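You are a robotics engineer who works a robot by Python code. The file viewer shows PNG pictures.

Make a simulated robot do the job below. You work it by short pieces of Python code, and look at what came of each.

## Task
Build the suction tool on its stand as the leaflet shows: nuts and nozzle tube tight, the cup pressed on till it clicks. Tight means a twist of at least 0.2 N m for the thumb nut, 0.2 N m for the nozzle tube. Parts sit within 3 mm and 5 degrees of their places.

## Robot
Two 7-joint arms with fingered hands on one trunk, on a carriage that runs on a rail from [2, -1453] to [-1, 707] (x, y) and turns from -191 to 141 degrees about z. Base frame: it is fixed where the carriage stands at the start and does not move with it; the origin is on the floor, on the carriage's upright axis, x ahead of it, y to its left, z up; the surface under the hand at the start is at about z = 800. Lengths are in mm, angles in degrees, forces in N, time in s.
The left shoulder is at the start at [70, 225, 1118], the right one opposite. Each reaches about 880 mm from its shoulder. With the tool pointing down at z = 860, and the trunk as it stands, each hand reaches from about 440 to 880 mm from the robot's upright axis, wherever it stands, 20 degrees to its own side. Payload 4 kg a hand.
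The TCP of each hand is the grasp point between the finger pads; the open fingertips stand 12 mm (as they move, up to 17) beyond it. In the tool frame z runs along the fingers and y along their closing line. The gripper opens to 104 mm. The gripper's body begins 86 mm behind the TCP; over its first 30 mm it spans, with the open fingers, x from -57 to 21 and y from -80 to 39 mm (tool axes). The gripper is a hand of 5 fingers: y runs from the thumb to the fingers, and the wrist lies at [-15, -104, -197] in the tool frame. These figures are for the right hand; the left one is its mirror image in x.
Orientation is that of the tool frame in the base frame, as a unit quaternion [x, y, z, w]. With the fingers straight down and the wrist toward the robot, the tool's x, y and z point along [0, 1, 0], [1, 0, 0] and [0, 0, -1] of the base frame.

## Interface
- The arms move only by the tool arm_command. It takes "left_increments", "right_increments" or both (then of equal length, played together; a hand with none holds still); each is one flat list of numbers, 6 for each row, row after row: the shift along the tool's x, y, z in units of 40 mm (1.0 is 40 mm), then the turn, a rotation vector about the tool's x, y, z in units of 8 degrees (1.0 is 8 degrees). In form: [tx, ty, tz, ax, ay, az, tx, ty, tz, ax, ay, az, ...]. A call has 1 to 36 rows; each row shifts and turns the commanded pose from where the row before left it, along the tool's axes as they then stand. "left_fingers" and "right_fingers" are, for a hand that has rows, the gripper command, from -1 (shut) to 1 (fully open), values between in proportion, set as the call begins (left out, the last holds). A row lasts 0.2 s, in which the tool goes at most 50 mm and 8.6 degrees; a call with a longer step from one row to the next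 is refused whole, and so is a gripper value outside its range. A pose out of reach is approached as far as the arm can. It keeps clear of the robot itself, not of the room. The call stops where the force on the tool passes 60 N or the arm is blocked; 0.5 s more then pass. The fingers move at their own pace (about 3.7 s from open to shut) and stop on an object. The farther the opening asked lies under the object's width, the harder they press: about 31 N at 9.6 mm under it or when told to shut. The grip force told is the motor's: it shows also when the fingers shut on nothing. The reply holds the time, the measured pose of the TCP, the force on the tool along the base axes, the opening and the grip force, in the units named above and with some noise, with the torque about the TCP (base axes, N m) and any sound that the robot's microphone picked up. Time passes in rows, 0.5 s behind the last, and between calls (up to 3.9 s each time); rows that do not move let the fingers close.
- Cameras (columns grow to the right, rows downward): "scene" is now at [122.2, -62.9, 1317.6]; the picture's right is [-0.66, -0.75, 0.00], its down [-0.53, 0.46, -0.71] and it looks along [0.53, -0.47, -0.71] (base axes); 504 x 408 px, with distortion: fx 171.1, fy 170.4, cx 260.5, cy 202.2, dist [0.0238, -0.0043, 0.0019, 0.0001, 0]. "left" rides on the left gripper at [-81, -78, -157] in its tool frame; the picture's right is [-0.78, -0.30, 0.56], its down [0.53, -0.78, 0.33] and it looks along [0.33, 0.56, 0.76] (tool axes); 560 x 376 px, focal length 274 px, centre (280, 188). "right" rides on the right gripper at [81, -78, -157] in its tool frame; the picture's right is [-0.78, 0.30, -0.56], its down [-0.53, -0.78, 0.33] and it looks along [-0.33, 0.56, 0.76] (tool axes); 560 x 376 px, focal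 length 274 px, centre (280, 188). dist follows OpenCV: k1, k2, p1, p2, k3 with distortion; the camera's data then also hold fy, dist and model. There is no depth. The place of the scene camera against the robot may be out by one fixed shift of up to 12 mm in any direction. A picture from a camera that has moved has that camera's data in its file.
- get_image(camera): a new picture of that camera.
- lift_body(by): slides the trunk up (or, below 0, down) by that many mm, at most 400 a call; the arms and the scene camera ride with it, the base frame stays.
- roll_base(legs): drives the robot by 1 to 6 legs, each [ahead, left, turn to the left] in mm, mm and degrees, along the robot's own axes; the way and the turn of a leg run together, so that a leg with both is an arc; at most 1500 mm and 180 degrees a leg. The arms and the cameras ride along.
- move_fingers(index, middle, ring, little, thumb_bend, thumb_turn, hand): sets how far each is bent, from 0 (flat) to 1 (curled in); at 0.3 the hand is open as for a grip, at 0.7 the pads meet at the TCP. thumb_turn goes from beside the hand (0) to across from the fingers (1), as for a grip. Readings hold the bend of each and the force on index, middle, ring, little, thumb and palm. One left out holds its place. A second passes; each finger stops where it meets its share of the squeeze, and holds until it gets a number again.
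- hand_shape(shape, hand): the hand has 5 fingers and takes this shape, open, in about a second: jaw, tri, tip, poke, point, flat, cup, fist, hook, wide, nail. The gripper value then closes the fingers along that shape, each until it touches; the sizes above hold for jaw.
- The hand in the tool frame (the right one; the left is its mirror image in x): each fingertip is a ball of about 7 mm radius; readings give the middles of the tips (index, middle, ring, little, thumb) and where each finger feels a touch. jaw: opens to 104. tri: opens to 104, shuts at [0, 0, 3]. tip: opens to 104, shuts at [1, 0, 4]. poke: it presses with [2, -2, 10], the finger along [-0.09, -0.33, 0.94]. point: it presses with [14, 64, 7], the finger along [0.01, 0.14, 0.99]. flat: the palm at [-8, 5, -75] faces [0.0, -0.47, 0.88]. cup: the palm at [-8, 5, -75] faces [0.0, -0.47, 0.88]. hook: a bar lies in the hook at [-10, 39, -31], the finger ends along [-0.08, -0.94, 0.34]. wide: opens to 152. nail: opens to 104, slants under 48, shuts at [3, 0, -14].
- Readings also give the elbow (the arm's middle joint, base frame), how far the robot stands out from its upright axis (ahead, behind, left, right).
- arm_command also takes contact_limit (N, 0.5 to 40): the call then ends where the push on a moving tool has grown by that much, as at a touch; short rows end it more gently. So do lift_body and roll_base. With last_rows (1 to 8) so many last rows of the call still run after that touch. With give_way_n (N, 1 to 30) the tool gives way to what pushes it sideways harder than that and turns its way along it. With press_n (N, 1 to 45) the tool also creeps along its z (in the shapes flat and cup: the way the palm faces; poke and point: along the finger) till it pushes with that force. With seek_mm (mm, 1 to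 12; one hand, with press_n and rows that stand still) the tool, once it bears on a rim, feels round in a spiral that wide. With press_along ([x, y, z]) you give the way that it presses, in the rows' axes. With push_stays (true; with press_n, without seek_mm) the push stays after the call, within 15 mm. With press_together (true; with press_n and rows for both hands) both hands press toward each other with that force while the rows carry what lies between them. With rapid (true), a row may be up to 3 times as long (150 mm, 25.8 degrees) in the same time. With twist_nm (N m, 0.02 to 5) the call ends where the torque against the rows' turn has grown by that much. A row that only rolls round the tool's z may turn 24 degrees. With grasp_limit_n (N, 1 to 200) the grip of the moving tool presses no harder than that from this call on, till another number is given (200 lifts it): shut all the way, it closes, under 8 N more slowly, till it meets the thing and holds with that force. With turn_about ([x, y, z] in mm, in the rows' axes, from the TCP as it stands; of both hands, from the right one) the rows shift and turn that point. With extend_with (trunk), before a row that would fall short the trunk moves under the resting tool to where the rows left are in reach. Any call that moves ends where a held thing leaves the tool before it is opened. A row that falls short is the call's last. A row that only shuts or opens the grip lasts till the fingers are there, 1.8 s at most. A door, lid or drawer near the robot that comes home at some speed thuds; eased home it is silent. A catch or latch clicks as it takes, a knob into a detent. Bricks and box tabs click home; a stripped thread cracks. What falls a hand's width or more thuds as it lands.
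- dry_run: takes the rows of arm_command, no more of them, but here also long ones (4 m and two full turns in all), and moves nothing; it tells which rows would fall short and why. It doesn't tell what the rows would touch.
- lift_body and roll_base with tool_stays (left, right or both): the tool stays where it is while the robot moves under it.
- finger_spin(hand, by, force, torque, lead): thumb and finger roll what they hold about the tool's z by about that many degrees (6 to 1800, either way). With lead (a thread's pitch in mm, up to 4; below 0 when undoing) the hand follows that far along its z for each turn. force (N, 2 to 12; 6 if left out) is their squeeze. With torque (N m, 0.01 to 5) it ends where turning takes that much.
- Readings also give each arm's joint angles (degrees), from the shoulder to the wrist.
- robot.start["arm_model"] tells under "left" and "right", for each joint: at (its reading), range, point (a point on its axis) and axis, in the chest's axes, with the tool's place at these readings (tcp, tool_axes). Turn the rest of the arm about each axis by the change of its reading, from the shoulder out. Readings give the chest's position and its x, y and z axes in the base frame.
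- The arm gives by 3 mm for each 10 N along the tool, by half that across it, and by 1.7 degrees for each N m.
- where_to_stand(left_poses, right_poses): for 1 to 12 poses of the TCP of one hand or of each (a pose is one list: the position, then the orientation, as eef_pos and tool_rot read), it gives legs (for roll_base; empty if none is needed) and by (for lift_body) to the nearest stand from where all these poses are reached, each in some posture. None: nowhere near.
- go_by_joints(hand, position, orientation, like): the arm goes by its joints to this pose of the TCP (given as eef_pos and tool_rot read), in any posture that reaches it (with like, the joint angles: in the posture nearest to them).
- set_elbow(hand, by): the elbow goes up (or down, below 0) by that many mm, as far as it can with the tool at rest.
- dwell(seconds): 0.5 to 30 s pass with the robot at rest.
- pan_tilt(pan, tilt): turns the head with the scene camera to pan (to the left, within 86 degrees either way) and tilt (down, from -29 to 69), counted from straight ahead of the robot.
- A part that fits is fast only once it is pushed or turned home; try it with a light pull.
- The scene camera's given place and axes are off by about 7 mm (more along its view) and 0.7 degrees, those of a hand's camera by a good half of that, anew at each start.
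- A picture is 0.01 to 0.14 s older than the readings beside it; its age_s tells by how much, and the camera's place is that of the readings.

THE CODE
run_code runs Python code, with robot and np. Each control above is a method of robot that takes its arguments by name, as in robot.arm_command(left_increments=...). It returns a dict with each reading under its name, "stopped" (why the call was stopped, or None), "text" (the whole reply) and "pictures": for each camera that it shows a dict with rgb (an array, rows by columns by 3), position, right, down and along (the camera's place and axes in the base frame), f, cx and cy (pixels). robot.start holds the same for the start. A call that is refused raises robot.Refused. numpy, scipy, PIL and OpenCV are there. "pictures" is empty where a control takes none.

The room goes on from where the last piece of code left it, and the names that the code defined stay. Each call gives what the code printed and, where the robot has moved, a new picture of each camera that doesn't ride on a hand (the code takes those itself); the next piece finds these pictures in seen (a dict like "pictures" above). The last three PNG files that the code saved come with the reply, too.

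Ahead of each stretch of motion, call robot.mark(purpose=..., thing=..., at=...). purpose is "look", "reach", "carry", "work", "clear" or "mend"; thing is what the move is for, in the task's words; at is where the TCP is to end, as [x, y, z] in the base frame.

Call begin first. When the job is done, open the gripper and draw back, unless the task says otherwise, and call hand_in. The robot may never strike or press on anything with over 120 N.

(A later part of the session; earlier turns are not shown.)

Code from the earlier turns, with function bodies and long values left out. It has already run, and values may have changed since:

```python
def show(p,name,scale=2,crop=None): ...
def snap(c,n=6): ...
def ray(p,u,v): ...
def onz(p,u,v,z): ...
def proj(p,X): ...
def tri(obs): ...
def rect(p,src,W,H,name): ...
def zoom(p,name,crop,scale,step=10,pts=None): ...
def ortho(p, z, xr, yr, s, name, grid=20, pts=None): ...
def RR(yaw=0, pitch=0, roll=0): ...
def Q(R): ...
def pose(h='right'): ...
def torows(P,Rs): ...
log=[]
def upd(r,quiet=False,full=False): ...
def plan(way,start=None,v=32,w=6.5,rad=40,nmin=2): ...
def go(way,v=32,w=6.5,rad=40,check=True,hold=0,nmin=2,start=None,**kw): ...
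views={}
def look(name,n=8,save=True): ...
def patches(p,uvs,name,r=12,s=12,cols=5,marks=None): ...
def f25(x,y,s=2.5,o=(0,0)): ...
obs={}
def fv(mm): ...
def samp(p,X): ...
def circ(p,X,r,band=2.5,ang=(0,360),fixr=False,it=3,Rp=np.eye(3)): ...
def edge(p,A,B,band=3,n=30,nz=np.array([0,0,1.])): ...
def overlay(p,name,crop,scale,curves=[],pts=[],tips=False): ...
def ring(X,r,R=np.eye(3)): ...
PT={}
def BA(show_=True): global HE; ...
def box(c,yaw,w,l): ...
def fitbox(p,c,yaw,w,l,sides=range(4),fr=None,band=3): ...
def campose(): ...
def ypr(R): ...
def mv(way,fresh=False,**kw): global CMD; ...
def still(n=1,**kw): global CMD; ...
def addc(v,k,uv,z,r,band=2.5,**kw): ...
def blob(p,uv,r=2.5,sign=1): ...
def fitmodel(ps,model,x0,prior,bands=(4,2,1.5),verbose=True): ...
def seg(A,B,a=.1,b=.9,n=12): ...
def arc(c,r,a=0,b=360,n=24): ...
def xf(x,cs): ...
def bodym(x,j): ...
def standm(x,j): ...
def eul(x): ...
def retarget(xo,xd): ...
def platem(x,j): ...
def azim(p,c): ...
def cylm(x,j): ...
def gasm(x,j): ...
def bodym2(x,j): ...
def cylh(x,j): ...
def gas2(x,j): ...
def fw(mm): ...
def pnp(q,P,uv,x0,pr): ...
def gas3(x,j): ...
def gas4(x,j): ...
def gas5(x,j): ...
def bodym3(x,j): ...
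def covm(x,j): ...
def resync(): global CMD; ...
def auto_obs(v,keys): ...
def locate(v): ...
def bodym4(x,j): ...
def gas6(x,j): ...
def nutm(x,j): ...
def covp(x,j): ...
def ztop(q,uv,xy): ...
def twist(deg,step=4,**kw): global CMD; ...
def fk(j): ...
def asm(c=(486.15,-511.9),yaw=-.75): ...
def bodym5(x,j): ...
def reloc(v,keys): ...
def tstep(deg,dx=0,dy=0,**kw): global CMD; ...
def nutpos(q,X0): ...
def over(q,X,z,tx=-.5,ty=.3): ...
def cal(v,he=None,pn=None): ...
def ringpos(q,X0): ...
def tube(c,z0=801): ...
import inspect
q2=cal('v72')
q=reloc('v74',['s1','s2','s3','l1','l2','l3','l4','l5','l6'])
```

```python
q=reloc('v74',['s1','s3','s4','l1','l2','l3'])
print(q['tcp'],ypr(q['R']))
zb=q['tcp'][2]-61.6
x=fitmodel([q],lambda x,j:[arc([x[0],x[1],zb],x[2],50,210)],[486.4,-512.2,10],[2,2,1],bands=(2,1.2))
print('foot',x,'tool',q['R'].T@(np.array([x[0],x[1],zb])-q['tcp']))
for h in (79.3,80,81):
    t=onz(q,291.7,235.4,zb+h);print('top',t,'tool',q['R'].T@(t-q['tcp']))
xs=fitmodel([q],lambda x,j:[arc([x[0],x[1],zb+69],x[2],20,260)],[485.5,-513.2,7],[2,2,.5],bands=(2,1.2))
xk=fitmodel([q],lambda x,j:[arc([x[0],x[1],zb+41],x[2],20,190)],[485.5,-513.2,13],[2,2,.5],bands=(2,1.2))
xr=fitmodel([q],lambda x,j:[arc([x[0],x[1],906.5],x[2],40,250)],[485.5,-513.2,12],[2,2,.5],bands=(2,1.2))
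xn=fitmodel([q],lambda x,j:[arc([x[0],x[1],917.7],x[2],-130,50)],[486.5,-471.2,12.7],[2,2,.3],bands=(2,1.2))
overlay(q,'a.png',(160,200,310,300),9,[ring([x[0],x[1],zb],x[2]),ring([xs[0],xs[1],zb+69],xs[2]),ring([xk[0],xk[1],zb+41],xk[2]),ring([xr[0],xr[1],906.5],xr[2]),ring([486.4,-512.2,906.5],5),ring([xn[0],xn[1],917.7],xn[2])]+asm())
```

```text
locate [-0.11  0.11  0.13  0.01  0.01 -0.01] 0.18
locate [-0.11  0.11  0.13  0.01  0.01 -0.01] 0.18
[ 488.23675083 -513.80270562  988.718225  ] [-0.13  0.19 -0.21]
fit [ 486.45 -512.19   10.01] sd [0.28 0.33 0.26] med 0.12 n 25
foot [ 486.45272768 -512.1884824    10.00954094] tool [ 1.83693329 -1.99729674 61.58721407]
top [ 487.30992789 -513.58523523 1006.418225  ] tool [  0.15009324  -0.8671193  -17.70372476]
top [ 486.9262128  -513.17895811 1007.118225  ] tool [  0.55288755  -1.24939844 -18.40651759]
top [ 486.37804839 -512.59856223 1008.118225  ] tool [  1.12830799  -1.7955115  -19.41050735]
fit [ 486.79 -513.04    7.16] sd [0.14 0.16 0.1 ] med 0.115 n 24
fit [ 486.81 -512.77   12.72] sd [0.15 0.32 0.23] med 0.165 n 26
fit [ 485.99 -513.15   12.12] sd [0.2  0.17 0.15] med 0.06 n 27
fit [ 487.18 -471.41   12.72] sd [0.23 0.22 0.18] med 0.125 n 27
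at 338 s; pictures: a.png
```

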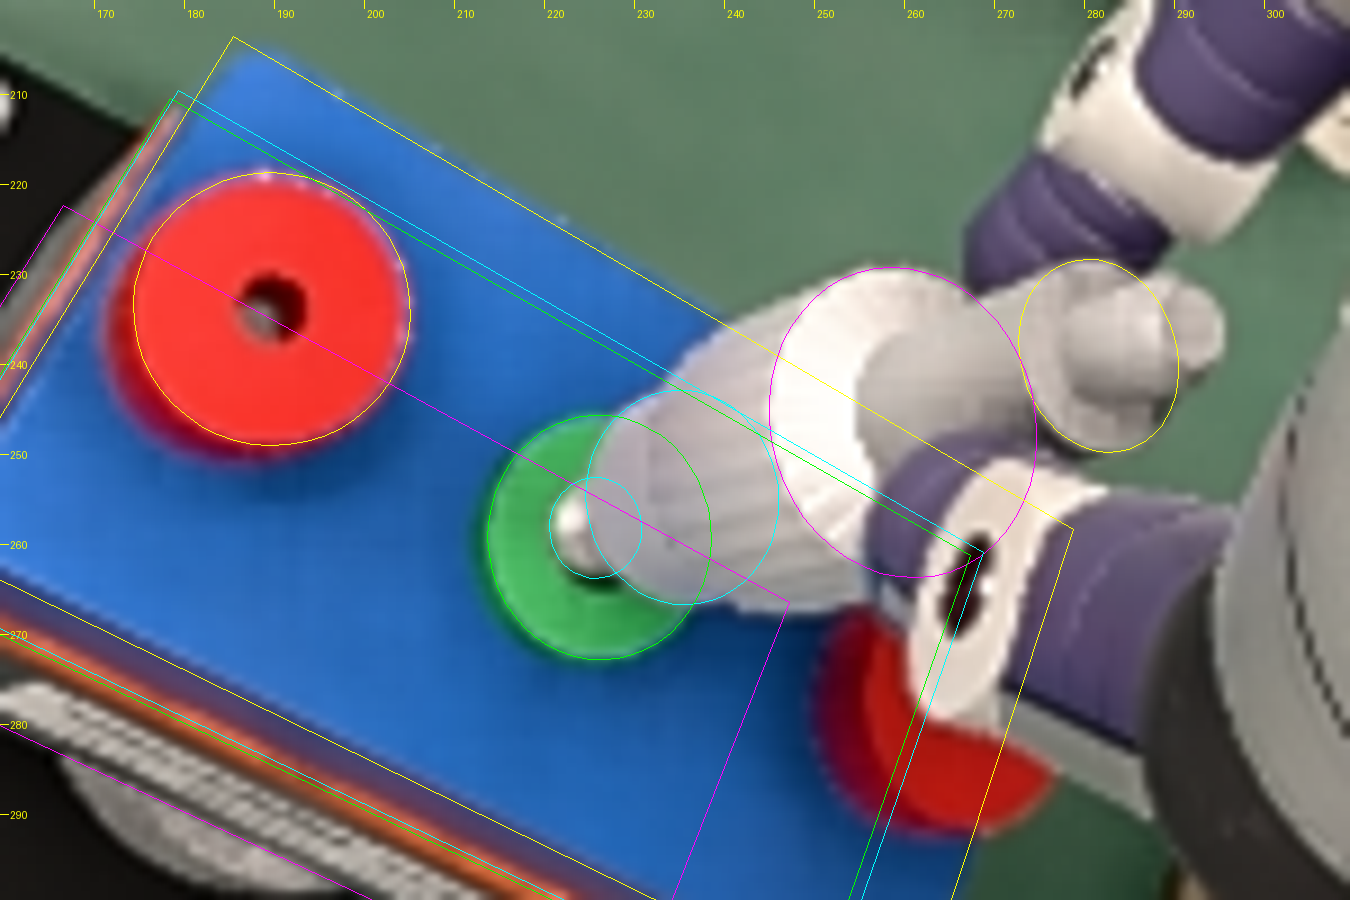

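```python
robot.mark(purpose='carry',thing='nozzle tube',at=[488.5,-512.2,971])
r=mv([([488.5,-512.2,968],RR(0))],v=2.2,contact_limit=2.5)
p=look('v75',save=False)
q=reloc('v75',['s1','s3','s4','l1','l2','l3']);print(q['tcp'])
zb=q['tcp'][2]-61.6
overlay(q,'a.png',(160,200,310,300),9,[ring([486.4,-512.3,zb],10),ring([486.4,-512.3,zb+69],7.1),ring([486.4,-512.3,zb+41],12.7),ring([xr[0],xr[1],906.5],xr[2])])
```

```text
time_s: 340.1 | eef_pos: [486.9, -513.3, 973.2] | ft_force: [0.8, -2.0, 0.6] | wrist_torque: [-0.02, -0.02, -0.04] | opening: 8.6 | grip_force: 7.9 | bend: [0.67, 1.0, 1.0, 1.0, 0.65, 1.0] | finger forces: [7.9, 0.1, 0.0, 0.0, 7.4, 0.0] | fingertips: [[1.1, 9.2, 3.9], [-7.6, -2.5, -59.0], [-25.3, -3.7, -66.2], [-37.4, -6.0, -70.8], [1.1, -14.3, 3.2]] | touch: [[0.3, 4.8, 4.1], -, -, -, [1.2, -8.1, 3.0]] | joint angles: [-25.1, 80.0, 24.2, 103.9, 73.5, -54.6, 12.1] | right joints allow a turn about the tool's z of: [190.0, -150.0] | stopped in row 10 (right hand): the force on the tool changed by as much as was asked; the commanded pose now lies on the row's line, as far along as the tool got | yaw,pitch,roll [-0.16  0.24 -0.08] | stopped stopped in row 10 (right hand): the force on the tool changed by as much as was asked; the commanded pose now lies on the row's line, as far along as the tool got
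   rows 11 err [-1.6 -1.1  5.2]
locate [-0.79 -0.84 -0.09 -0.04  0.01  0.01] 0.3
locate [-0.79 -0.84 -0.09 -0.04  0.01  0.01] 0.3
[ 488.93238533 -513.9278984   973.98199522]
at 340 s; pictures: scene, a.png
```

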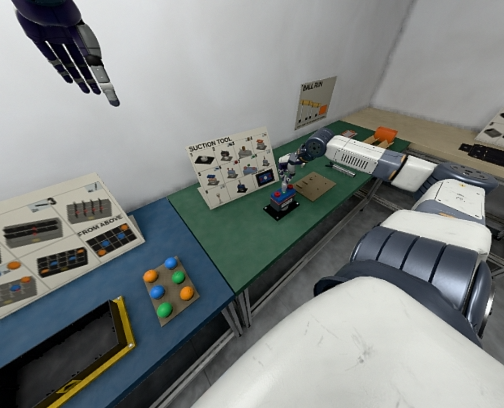

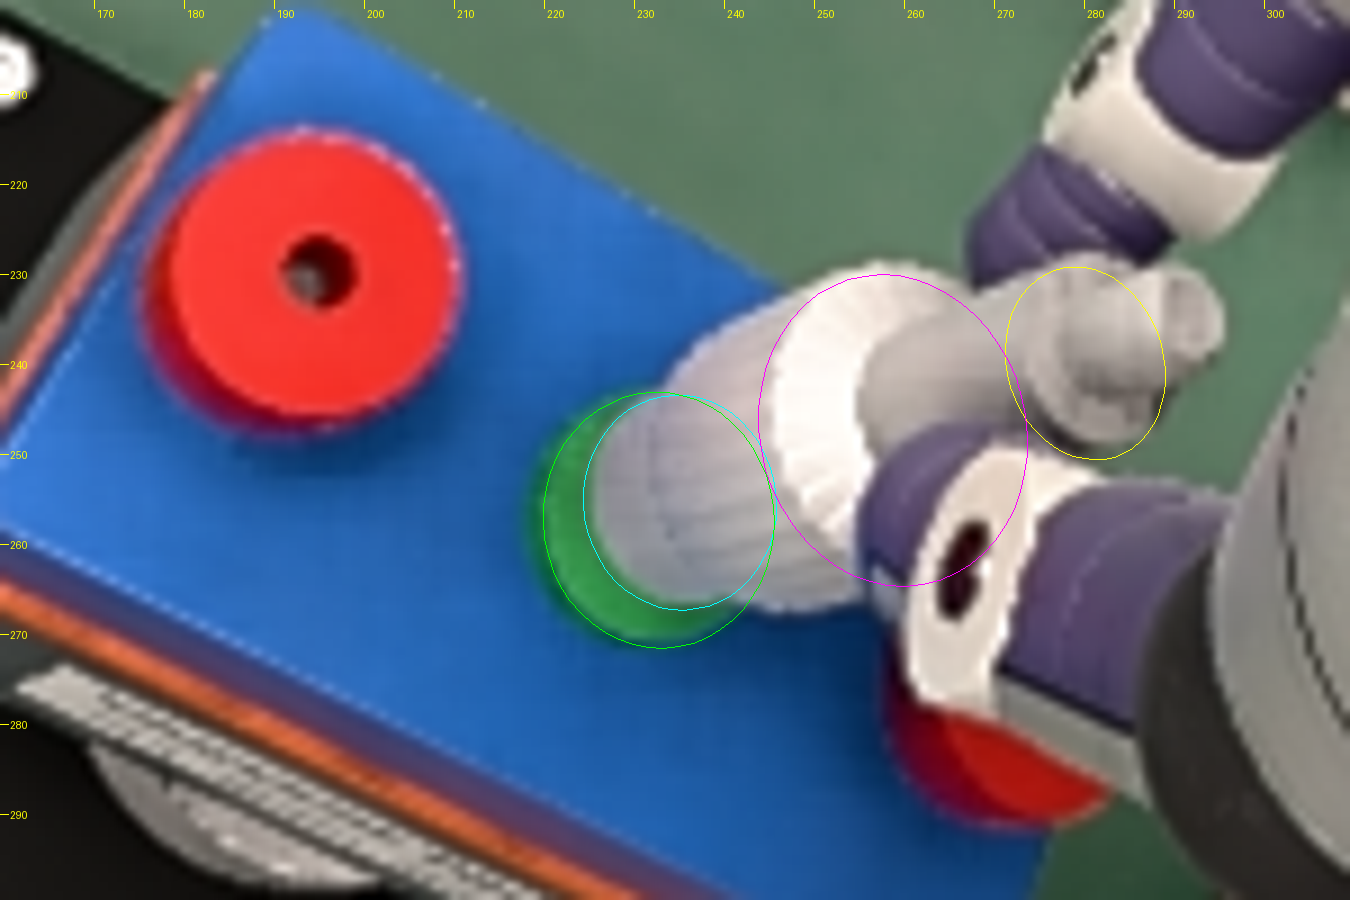

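```python
for i,l in enumerate(log):
    t=l['text']
    if 'rolled' in t or 'stroke' in t:
        print(i,log[i-1]['right_eef_pos'],'->',l['right_eef_pos'],l['right_ft_force'],[s for s in t.split('\n') if 'roll' in s or 'stroke' in s or 'time' in s])
r=upd(robot.dwell(seconds=0.6))
```

```text
48 [485.4, -470.0, 920.8] -> [485.9, -475.4, 913.4] [0.6, -1.1, 2.7] ['time_s: 175.1', 'fingers rolled: 1364.0', 'strokes: 31']
58 [486.2, -553.8, 919.7] -> [486.7, -554.9, 913.9] [0.5, 0.4, 0.6] ['time_s: 252.3', 'fingers rolled: 1102.0', 'strokes: 27']
time_s: 340.7 | eef_pos: [487.0, -513.2, 973.2] | ft_force: [-0.6, -2.7, 0.6] | mean force: [0.3, -1.76, -0.02] | wrist_torque: [-0.04, 0.01, 0.0] | opening: 8.6 | grip_force: 8.2 | bend: [0.67, 1.0, 1.0, 1.0, 0.65, 1.0] | finger forces: [7.5, 0.1, 0.0, 0.0, 7.7, 0.1] | fingertips: [[1.1, 9.2, 3.9], [-7.6, -2.5, -59.0], [-25.3, -3.7, -66.2], [-37.4, -6.0, -70.8], [1.1, -14.3, 3.2]] | touch: [[0.9, 5.0, 3.9], -, -, -, [1.2, -8.4, 3.1]] | joint angles: [-25.1, 80.0, 24.2, 103.9, 73.5, -54.6, 12.2] | yaw,pitch,roll [-0.16  0.24 -0.08] | stopped None
at 341 s; pictures: scene
```

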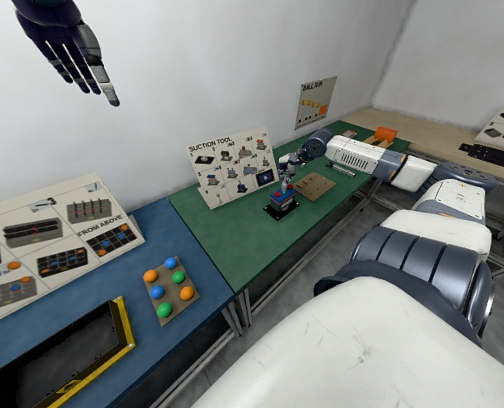

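```python
robot.mark(purpose='work',thing='nozzle tube',at=[487,-513.2,967])
r=upd(robot.finger_spin(hand='right',by=720,lead=1.5,torque=0.05));CMD=None
p=look('v76',save=False)
q=reloc('v76',['s1','s3','s4','l1','l2','l3']);print(q['tcp'])
def tubefit(q,z0,c=(486.5,-512.6)):
    x=fitmodel([q],lambda x,j:[arc([x[0],x[1],x[2]],10,60,200),arc([x[0],x[1],x[2]+41],12.7,20,190),arc([x[0],x[1],x[2]+69],7.15,20,260)],[*c,z0],[.4,.4,3],bands=(2.5,1.2))
    print('tool',(q['R'].T@(x+[0,0,58]-q['tcp'])).round(1))
    overlay(q,'a.png',(160,200,310,300),9,[ring(x,10),ring(x+[0,0,69],7.1),ring(x+[0,0,41],12.7),ring([xr[0],xr[1],906.5],xr[2]),ring([xn[0],xn[1],917.7],xn[2])])
    return x
tubefit(cal('v75'),913)
x=tubefit(q,910)
```

```text
time_s: 380.6 | eef_pos: [488.9, -512.6, 968.8] | ft_force: [0.8, -0.2, 0.4] | wrist_torque: [0.01, 0.0, 0.0] | opening: 13.9 | grip_force: 0.0 | bend: [0.65, 0.95, 0.98, 0.99, 0.65, 1.0] | finger forces: [0.0, 0.1, 0.0, 0.1, 0.1, 0.0] | fingertips: [[8.1, 12.3, 3.6], [-8.2, -3.1, -50.8], [-24.9, -5.9, -60.1], [-36.1, -7.2, -64.7], [-5.9, -16.5, 3.0]] | joint angles: [-25.2, 79.9, 23.8, 104.0, 73.2, -54.2, 12.4] | fingers rolled: 724.0 | strokes: 20 | yaw,pitch,roll [-0.16  0.24 -0.08] | stopped None
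locate [-0.31  0.61 -0.28  0.03  0.02  0.02] 0.24
locate [-0.31  0.61 -0.28  0.03  0.02  0.02] 0.24
[ 488.16562311 -512.76010995  971.00891084]
fit [ 486.47 -511.63  915.57] sd [0.28 0.26 0.67] med 0.23 n 72
tool [ 2.3 -2.5  0.4]
fit [ 486.2  -512.12  911.21] sd [0.34 0.32 0.81] med 0.235 n 74
tool [ 0.6 -2.   1.8]
at 381 s; pictures: scene, a.png
```

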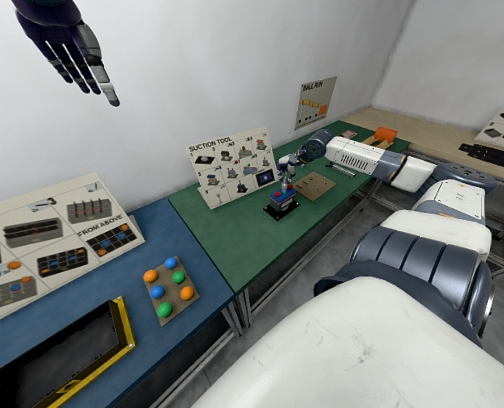

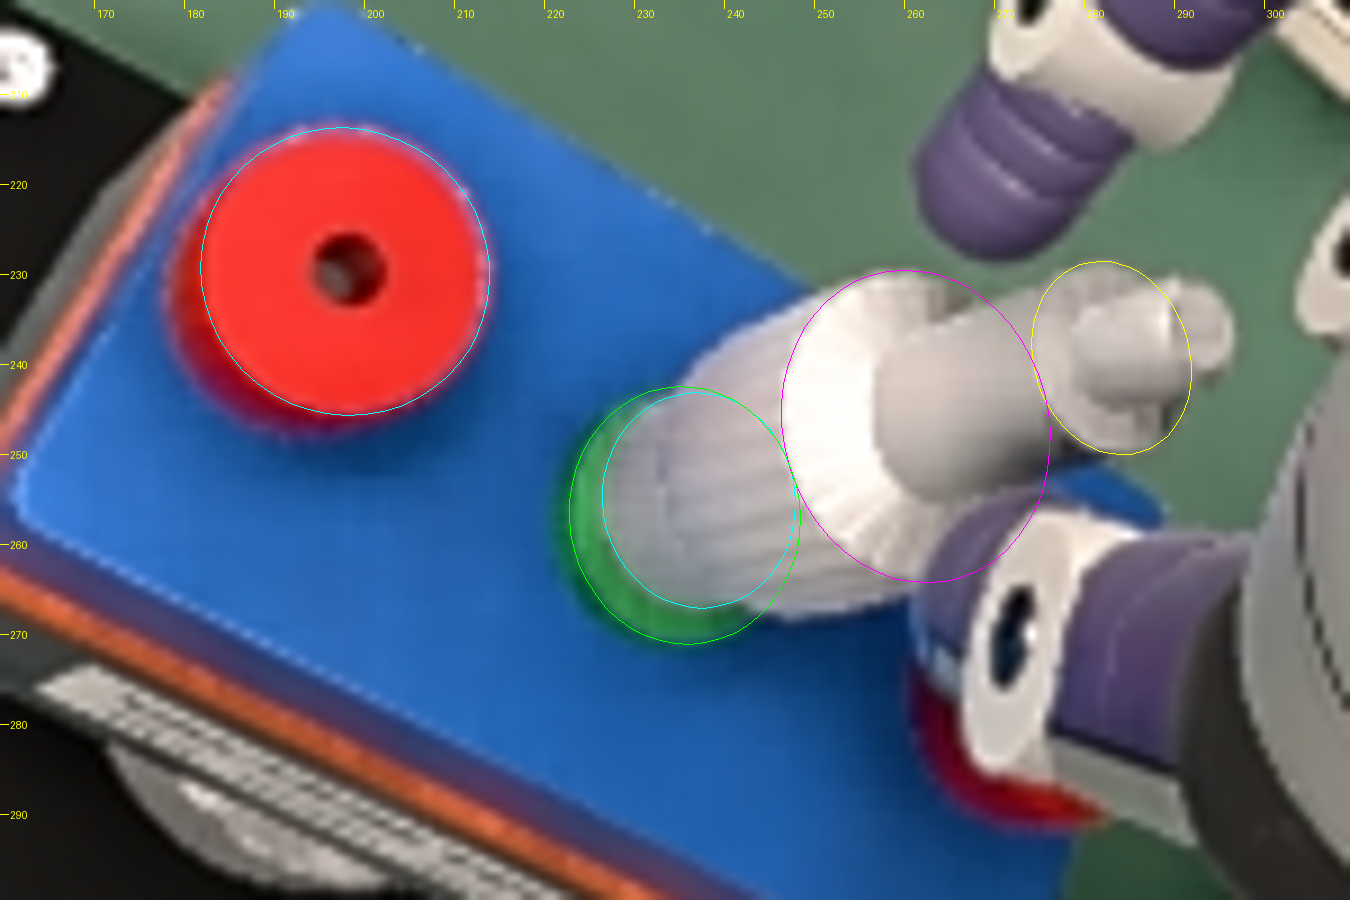

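```python
r=upd(robot.finger_spin(hand='right',by=1100,lead=1.5,torque=0.05));CMD=None
p=look('v77',save=False)
q=reloc('v77',['s1','s3','s4','l1','l2','l3']);print(q['tcp'])
x=tubefit(q,907)
```

```text
time_s: 427.0 | eef_pos: [495.1, -518.4, 969.8] | ft_force: [1.5, 1.6, 0.4] | mean force: [1.3, 2.07, 0.51] | wrist_torque: [0.03, -0.01, -0.01] | opening: 0.0 | grip_force: 9.0 | bend: [0.7, 0.94, 0.96, 0.97, 0.7, 1.0] | finger forces: [0.1, 0.1, 0.1, 0.0, 0.1, 0.0] | fingertips: [[2.3, 2.4, 4.3], [-9.5, -4.8, -48.6], [-23.7, -6.5, -57.3], [-36.5, -7.8, -63.6], [2.0, -9.5, 3.6]] | joint angles: [-43.6, 116.7, 19.6, 104.8, 65.5, -72.0, 117.1] | fingers rolled: 503.0 | strokes: 13 | stopped: the grip shut on nothing | yaw,pitch,roll [-75.29  -0.31   0.27] | stopped the grip shut on nothing
locate [-0.36 -0.31 -0.31 -0.    0.02  0.06] 2.79
locate [-0.36 -0.31 -0.32 -0.    0.02  0.06] 2.9099999999999997
[ 494.78256613 -517.86634712  969.81634622]
fit [ 486.38 -512.47  907.  ] sd [0.29 0.29 0.62] med 0.365 n 56
tool [-6.8 -7.3  4.8]
at 427 s; pictures: scene, a.png
```

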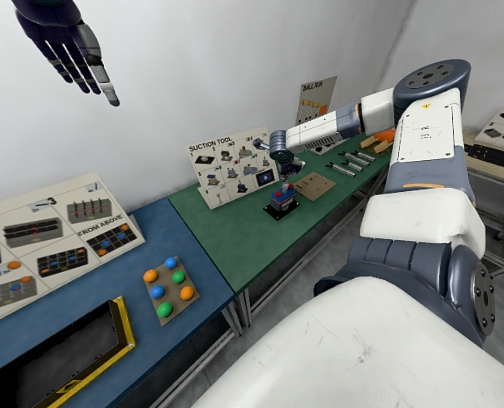

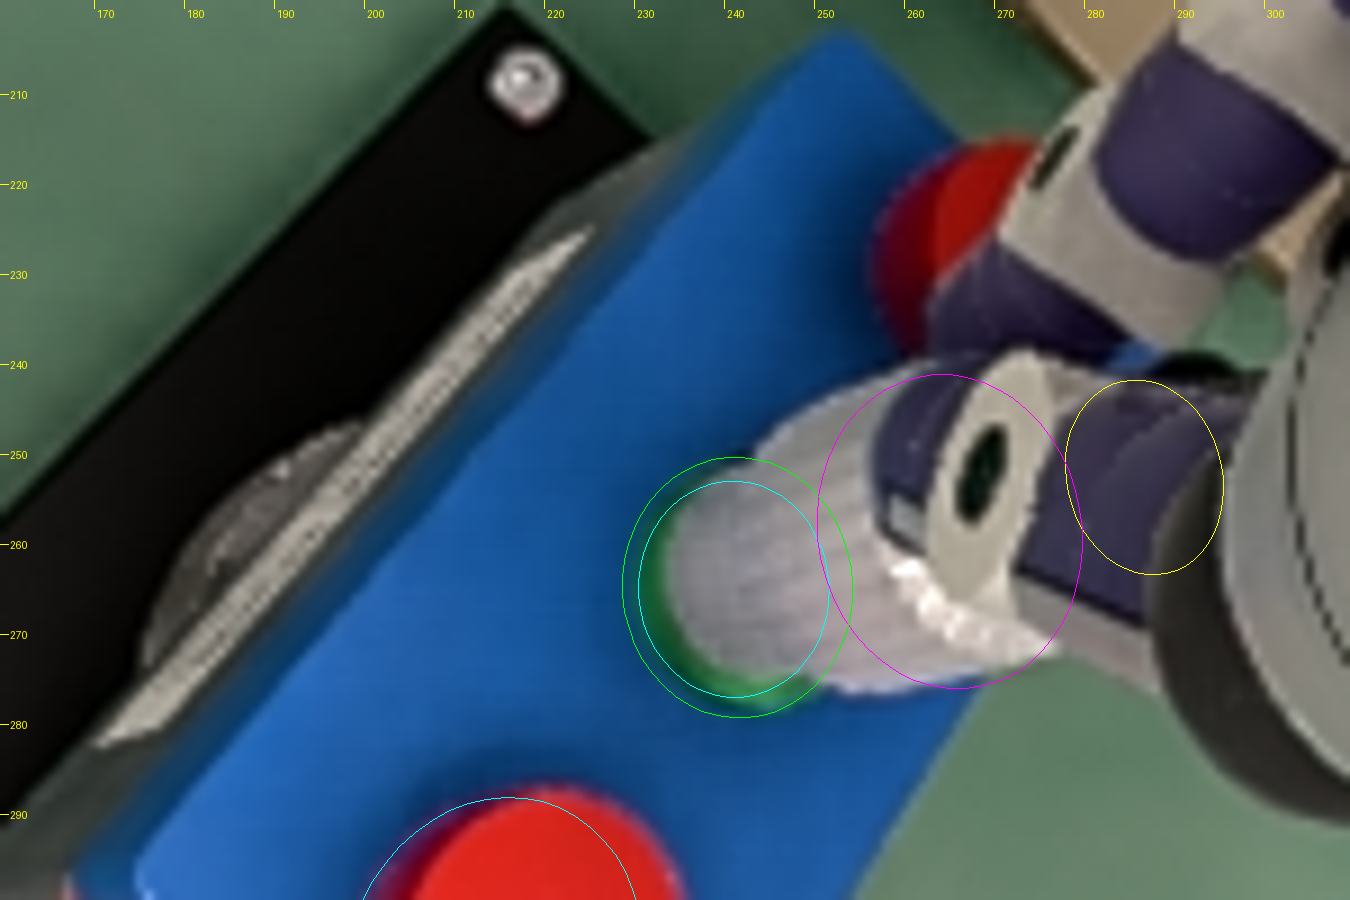

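```python
print(r['text'])
show(views['v77'],'v.png',2.5)
for k,uv in obs['v77'].items(): print(k,np.round(uv,1),np.round(proj(q,PT[k])[0]-uv,2))
pl=snap('left',8);ps=snap('scene',8)
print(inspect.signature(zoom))
print(proj(pl,np.array([486,-512,940.])),proj(ps,np.array([486,-512,940.])))
show(pl,'l.png',2.5)
overlay(ps,'s.png',(250,140,330,230),12,[])
```

```text
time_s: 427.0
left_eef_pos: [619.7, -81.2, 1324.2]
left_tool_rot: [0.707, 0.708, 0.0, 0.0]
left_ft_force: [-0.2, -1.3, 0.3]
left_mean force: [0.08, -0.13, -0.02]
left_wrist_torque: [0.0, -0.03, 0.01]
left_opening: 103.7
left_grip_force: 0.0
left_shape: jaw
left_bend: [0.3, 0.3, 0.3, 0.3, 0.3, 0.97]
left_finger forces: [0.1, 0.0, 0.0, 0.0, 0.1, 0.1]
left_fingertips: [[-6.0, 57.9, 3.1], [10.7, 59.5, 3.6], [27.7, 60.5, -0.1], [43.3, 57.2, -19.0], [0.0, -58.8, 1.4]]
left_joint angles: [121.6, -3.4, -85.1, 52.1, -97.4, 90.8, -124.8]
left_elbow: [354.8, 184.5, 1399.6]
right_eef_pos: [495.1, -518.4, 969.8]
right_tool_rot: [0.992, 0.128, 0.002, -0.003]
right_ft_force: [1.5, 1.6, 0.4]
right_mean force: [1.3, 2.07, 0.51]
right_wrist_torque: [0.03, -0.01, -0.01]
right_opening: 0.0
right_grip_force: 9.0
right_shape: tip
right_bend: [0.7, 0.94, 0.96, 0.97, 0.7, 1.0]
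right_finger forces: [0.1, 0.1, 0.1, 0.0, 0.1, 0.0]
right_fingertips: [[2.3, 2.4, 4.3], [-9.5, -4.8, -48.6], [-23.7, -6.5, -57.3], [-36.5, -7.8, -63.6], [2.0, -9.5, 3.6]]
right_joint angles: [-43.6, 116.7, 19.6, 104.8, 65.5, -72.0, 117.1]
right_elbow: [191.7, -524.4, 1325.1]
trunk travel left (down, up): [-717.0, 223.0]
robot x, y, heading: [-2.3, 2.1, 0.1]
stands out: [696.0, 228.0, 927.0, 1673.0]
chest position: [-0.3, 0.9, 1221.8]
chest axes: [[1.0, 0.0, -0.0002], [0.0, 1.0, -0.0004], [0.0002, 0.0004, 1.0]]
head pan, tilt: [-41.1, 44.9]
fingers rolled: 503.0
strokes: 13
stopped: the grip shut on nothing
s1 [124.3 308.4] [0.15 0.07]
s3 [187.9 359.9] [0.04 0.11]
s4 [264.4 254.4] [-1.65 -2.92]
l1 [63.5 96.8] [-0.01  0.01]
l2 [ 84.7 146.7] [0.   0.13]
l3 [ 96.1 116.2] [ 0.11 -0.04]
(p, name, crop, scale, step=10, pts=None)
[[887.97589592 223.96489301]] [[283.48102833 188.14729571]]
at 427 s; pictures: v.png, l.png, s.png
```

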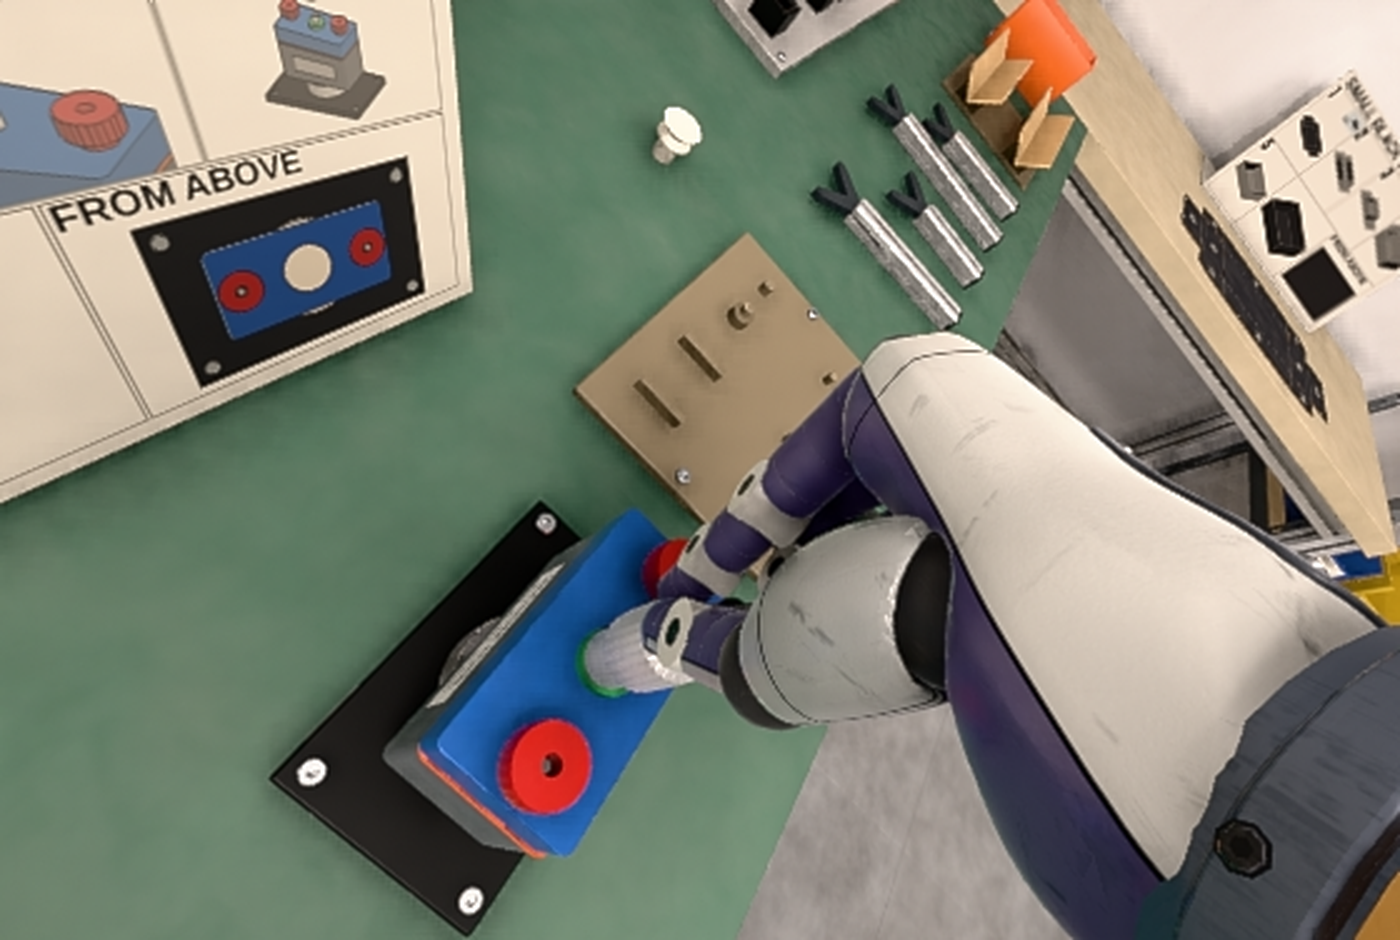

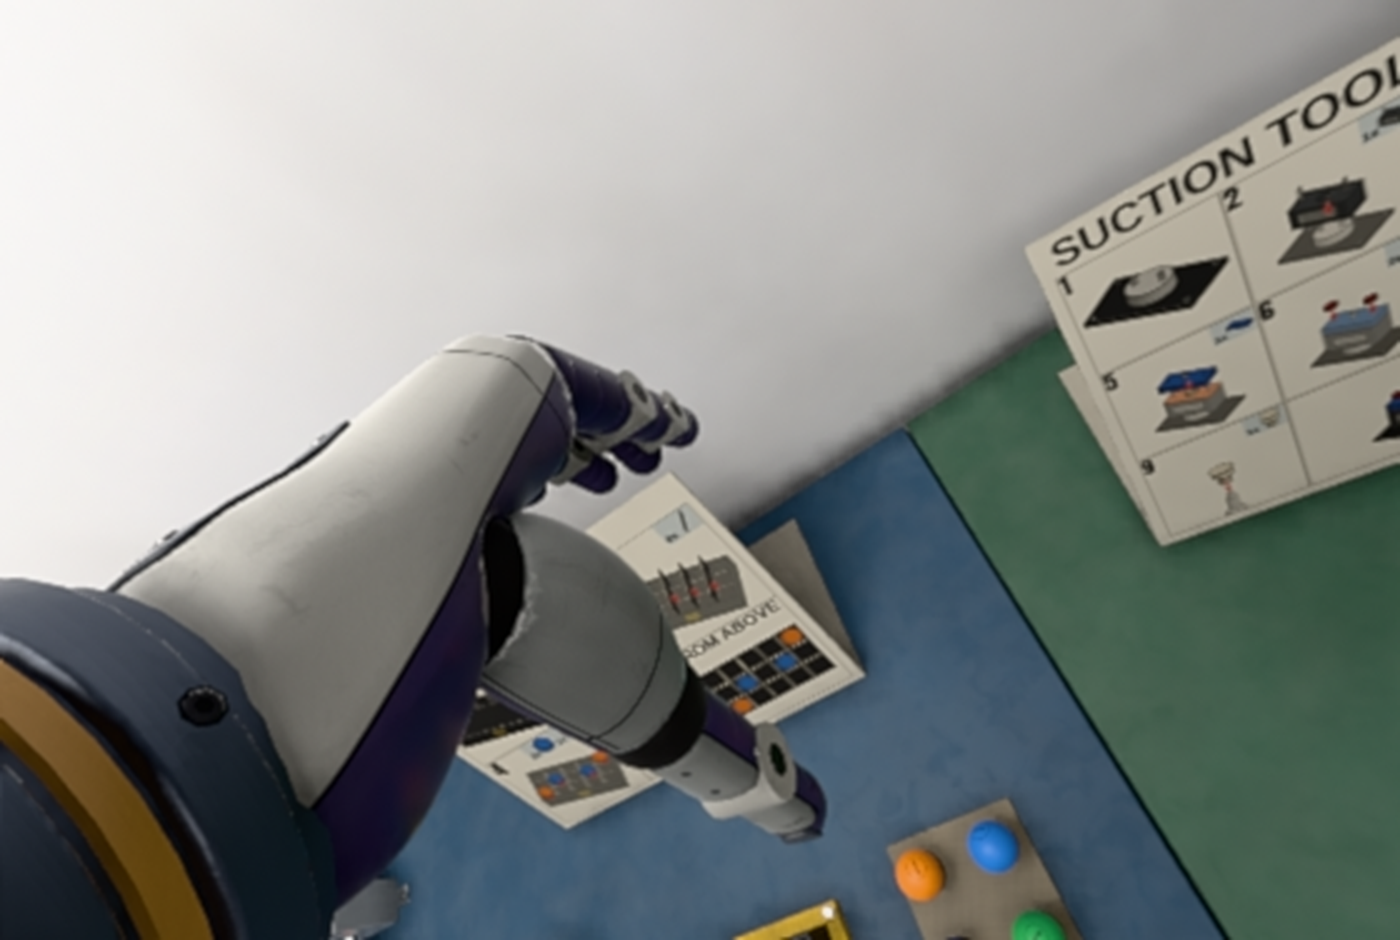

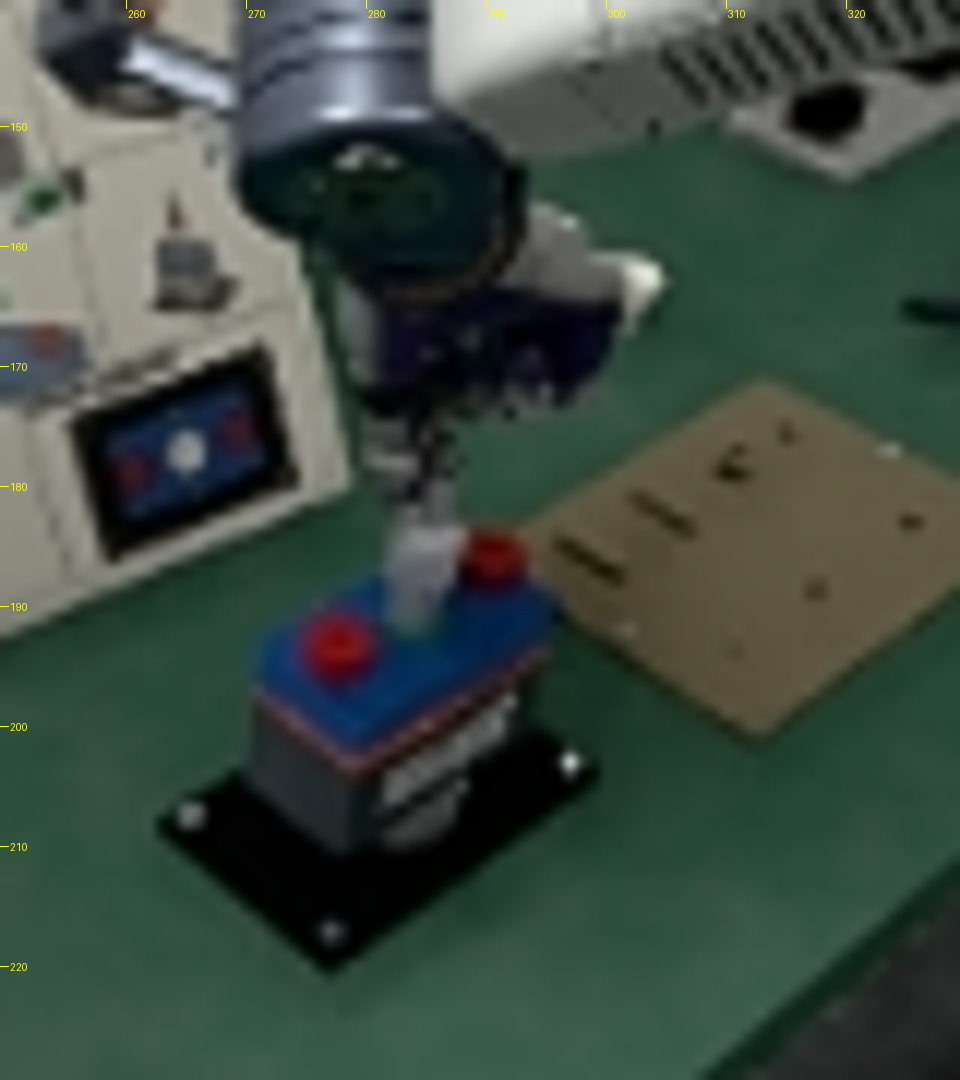

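```python
robot.mark(purpose='mend',thing='nozzle tube',at=[495,-518.4,970])
r=still(1,right_fingers=fv(46))
p=look('v78',save=False)
q=reloc('v78',['s1','s2','s3','l1','l2','l3','l4','l5','l6']);print(q['tcp'])
def tubefit(q,z0,c=(486.5,-512.6),crop=(160,200,310,330)):
    a=ypr(q['R'])[0]
    x=fitmodel([q],lambda x,j:[arc([x[0],x[1],x[2]],10,60+a,200+a),arc([x[0],x[1],x[2]+41],12.7,20+a,190+a),arc([x[0],x[1],x[2]+69],7.15,20+a,260+a)],[*c,z0],[.4,.4,3],bands=(2.5,1.2))
    print('tool',(q['R'].T@(x+[0,0,58]-q['tcp'])).round(1))
    overlay(q,'a.png',crop,9,[ring(x,10),ring(x+[0,0,69],7.1),ring(x+[0,0,41],12.7),ring([xr[0],xr[1],906.5],xr[2]),ring([xn[0],xn[1],917.7],xn[2])]+asm())
    return x
x=tubefit(q,907)
```

```text
time_s: 428.2 | eef_pos: [495.3, -519.9, 969.3] | ft_force: [-0.4, -0.4, -0.2] | mean force: [0.47, 0.78, -0.11] | wrist_torque: [-0.02, 0.01, 0.04] | opening: 44.7 | grip_force: 0.0 | bend: [0.52, 0.93, 0.95, 0.96, 0.52, 1.0] | finger forces: [0.0, 0.0, 0.0, 0.0, 0.0, 0.0] | fingertips: [[-0.1, 30.2, 4.1], [-8.3, -3.8, -47.3], [-24.9, -7.1, -56.3], [-36.2, -8.5, -62.2], [-0.8, -30.3, 3.1]] | joint angles: [-43.6, 116.7, 19.5, 104.8, 65.4, -72.0, 117.0] | right joints allow a turn about the tool's z of: [110.0, -240.0] | yaw,pitch,roll [-75.18  -0.31   0.27] | stopped None
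Traceback (most recent call last):
  File "code113", line 4, in <module>
    q=reloc('v78',['s1','s2','s3','l1','l2','l3','l4','l5','l6']);print(q['tcp'])
  File "code70", line 6, in reloc
    auto_obs(v,kk);q=locate(v)
    ~~~~~~~~^^^^^^
  File "code49", line 6, in auto_obs
    obs[v][k]=blob(q,uv,max(1.6,rmm*274/dist))
              ~~~~^^^^^^^^^^^^^^^^^^^^^^^^^^^^
  File "code14", line 14, in blob
    a,b=int(round(u)),int(round(v));n=int(r*2)+1;yy,xx=np.mgrid[b-n:b+n+1,a-n:a+n+1];w=g[yy,xx];m=np.exp(-(((xx-u)**2+(yy-v)**2)/r**2)**2)
                                                                                       ~^^^^^^^
IndexError: index 376 is out of bounds for axis 0 with size 376
at 428 s; pictures: scene
```

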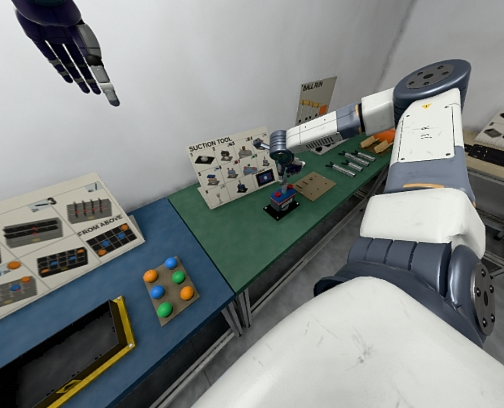

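```python
q=reloc('v78',['s1','s2','l1','l2','l3','l4','l5','l6']);print(q['tcp'])
def tubefit(q,z0,c=(486.5,-512.6),crop=(160,200,310,330)):
    a=ypr(q['R'])[0]
    x=fitmodel([q],lambda x,j:[arc([x[0],x[1],x[2]],10,60+a,200+a),arc([x[0],x[1],x[2]+41],12.7,20+a,190+a),arc([x[0],x[1],x[2]+69],7.15,20+a,260+a)],[*c,z0],[.4,.4,3],bands=(2.5,1.2))
    print('tool',(q['R'].T@(x+[0,0,58]-q['tcp'])).round(1))
    overlay(q,'a.png',crop,9,[ring(x,10),ring(x+[0,0,69],7.1),ring(x+[0,0,41],12.7),ring([xr[0],xr[1],906.5],xr[2]),ring([xn[0],xn[1],917.7],xn[2])]+asm())
    return x
x=tubefit(q,907)
print(proj(q,PT['cup']),PT['cup'])
overlay(q,'b.png',(245,30,300,75),20,[ring(PT['cup'],15)])
```

```text
locate [-0.63  1.15  0.58  0.06  0.01  0.04] 0.3
locate [-0.63  1.15  0.58  0.06  0.01  0.04] 0.3
[ 494.63907993 -518.45048971  969.12074568]
fit [ 487.38 -511.63  908.79] sd [0.31 0.4  0.91] med 0.27 n 70
tool [-5.3 -8.4  2.3]
[[272.55944443  49.89440932]] [ 648.86055652 -869.10757249  830.89892593]
at 428 s; pictures: a.png, b.png
```

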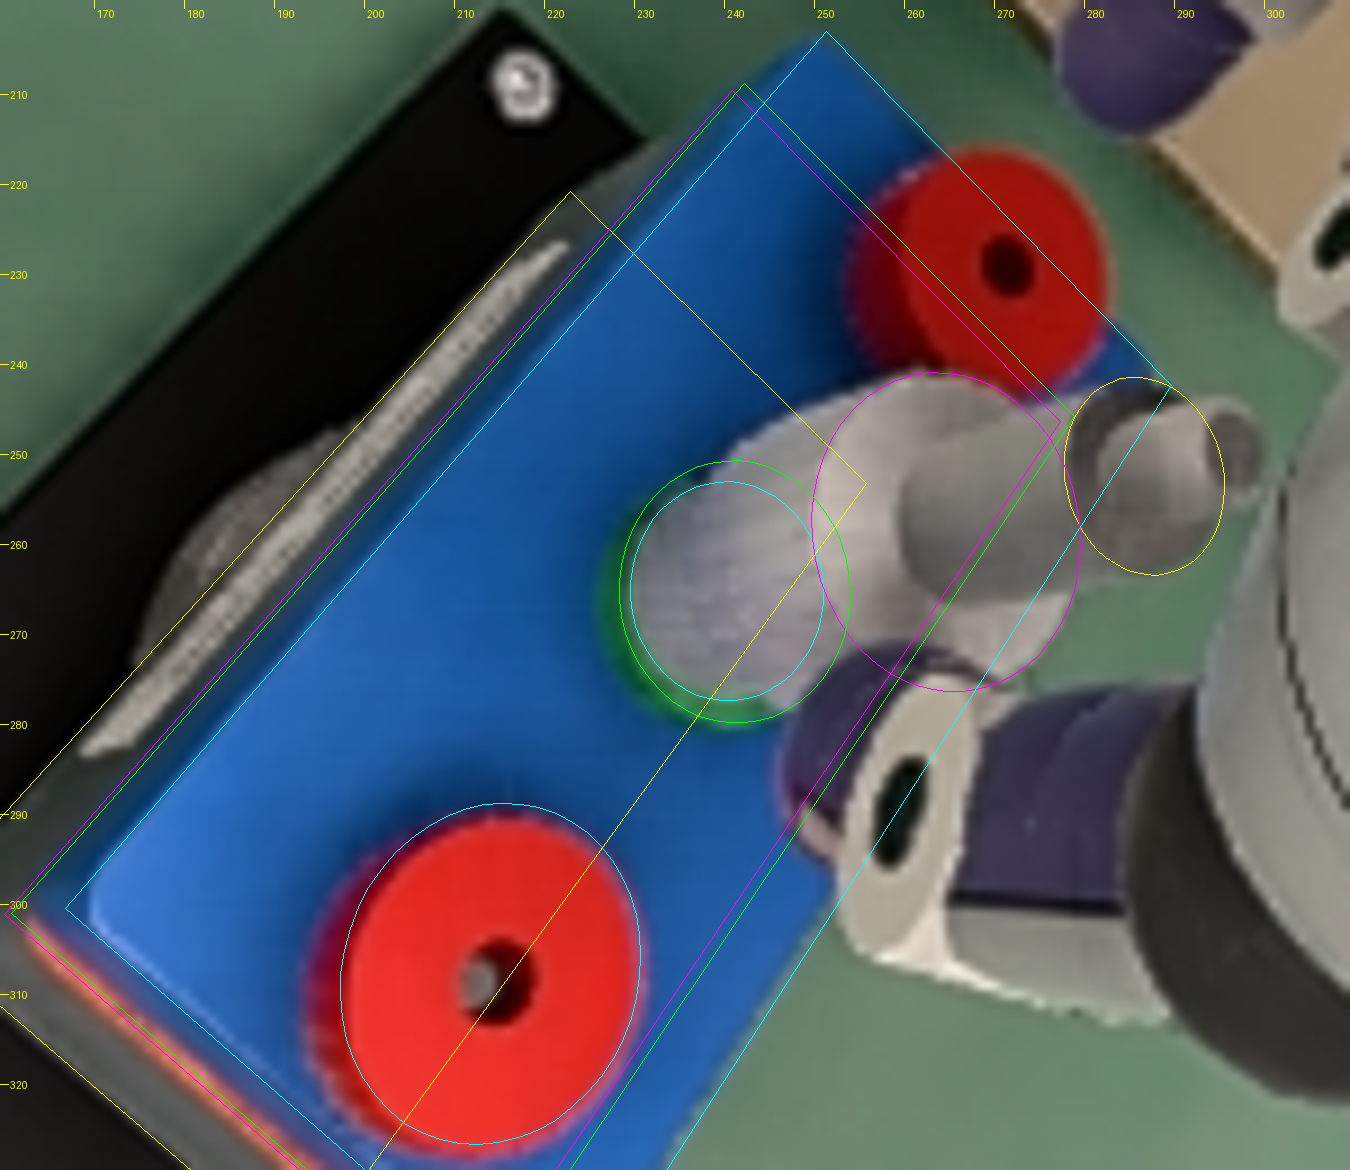

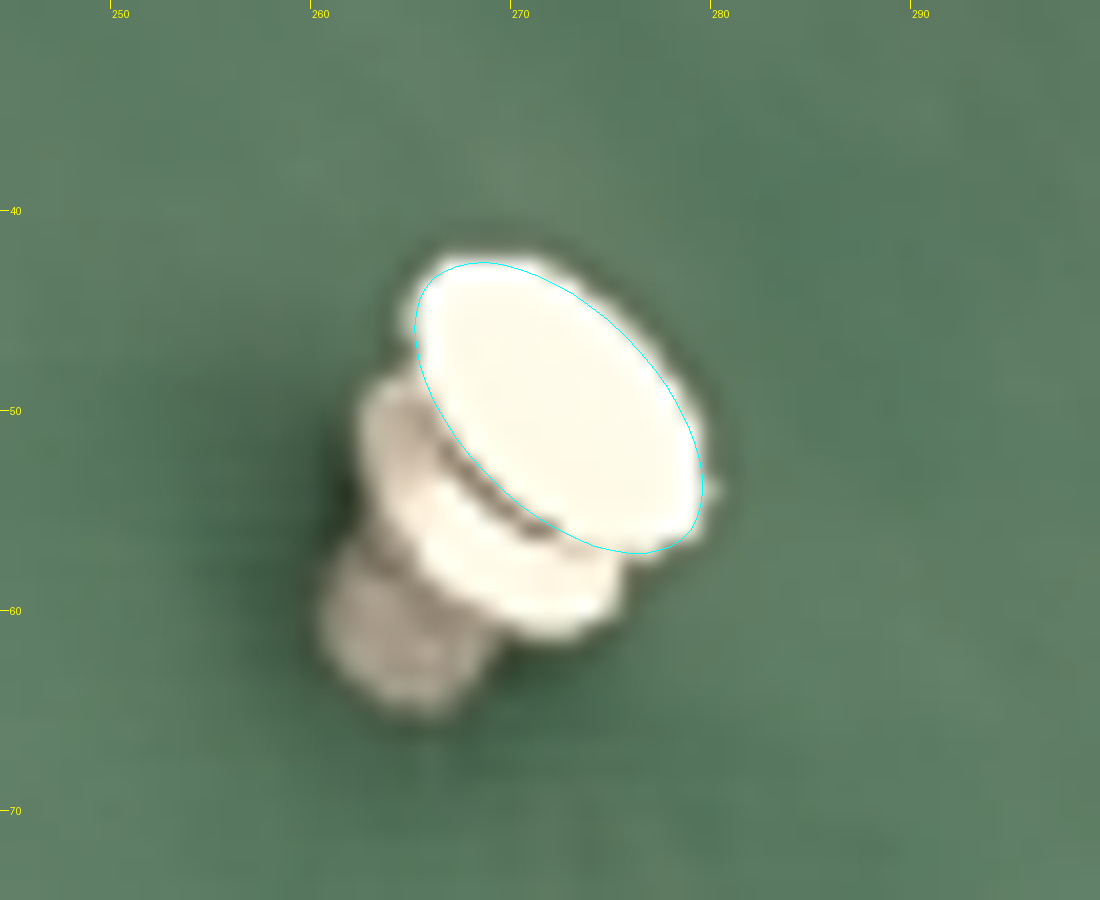

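```python
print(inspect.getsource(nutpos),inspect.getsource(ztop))
n1=nutpos(q,(487,-471));n2=nutpos(q,(486,-553))
print(n1,n2)
h1=onz(q,214.2,308.2,917.7);h2=onz(q,271.4,229.0,917.7);print(h1,h2,(h1+h2)/2)
c=(h1+h2)/2
print('top z',ztop(q,(296.7,249.7),c[:2]))
for z in (984,985,986,987,988): print(onz(q,296.7,249.7,z).round(1), onz(cal('v76'),293.0,235.8,z+2.2).round(1))
overlay(q,'b.png',(220,235,305,285),16,[])
```

```text
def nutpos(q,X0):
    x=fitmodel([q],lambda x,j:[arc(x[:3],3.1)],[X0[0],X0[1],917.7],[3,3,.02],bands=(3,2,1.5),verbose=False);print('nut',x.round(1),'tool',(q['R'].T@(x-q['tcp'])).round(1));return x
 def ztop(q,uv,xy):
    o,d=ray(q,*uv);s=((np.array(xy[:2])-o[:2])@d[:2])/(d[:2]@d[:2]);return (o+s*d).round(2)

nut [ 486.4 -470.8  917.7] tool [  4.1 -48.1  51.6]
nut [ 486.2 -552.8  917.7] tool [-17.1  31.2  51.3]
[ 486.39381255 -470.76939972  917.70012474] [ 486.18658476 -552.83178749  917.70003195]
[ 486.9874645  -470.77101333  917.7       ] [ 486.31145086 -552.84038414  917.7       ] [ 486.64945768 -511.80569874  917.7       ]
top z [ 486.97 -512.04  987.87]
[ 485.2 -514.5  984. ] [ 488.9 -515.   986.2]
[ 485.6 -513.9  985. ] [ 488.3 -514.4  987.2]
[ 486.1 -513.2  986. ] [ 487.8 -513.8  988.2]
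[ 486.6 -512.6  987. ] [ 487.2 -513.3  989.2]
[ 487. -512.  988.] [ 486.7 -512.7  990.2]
at 428 s; pictures: b.png
```

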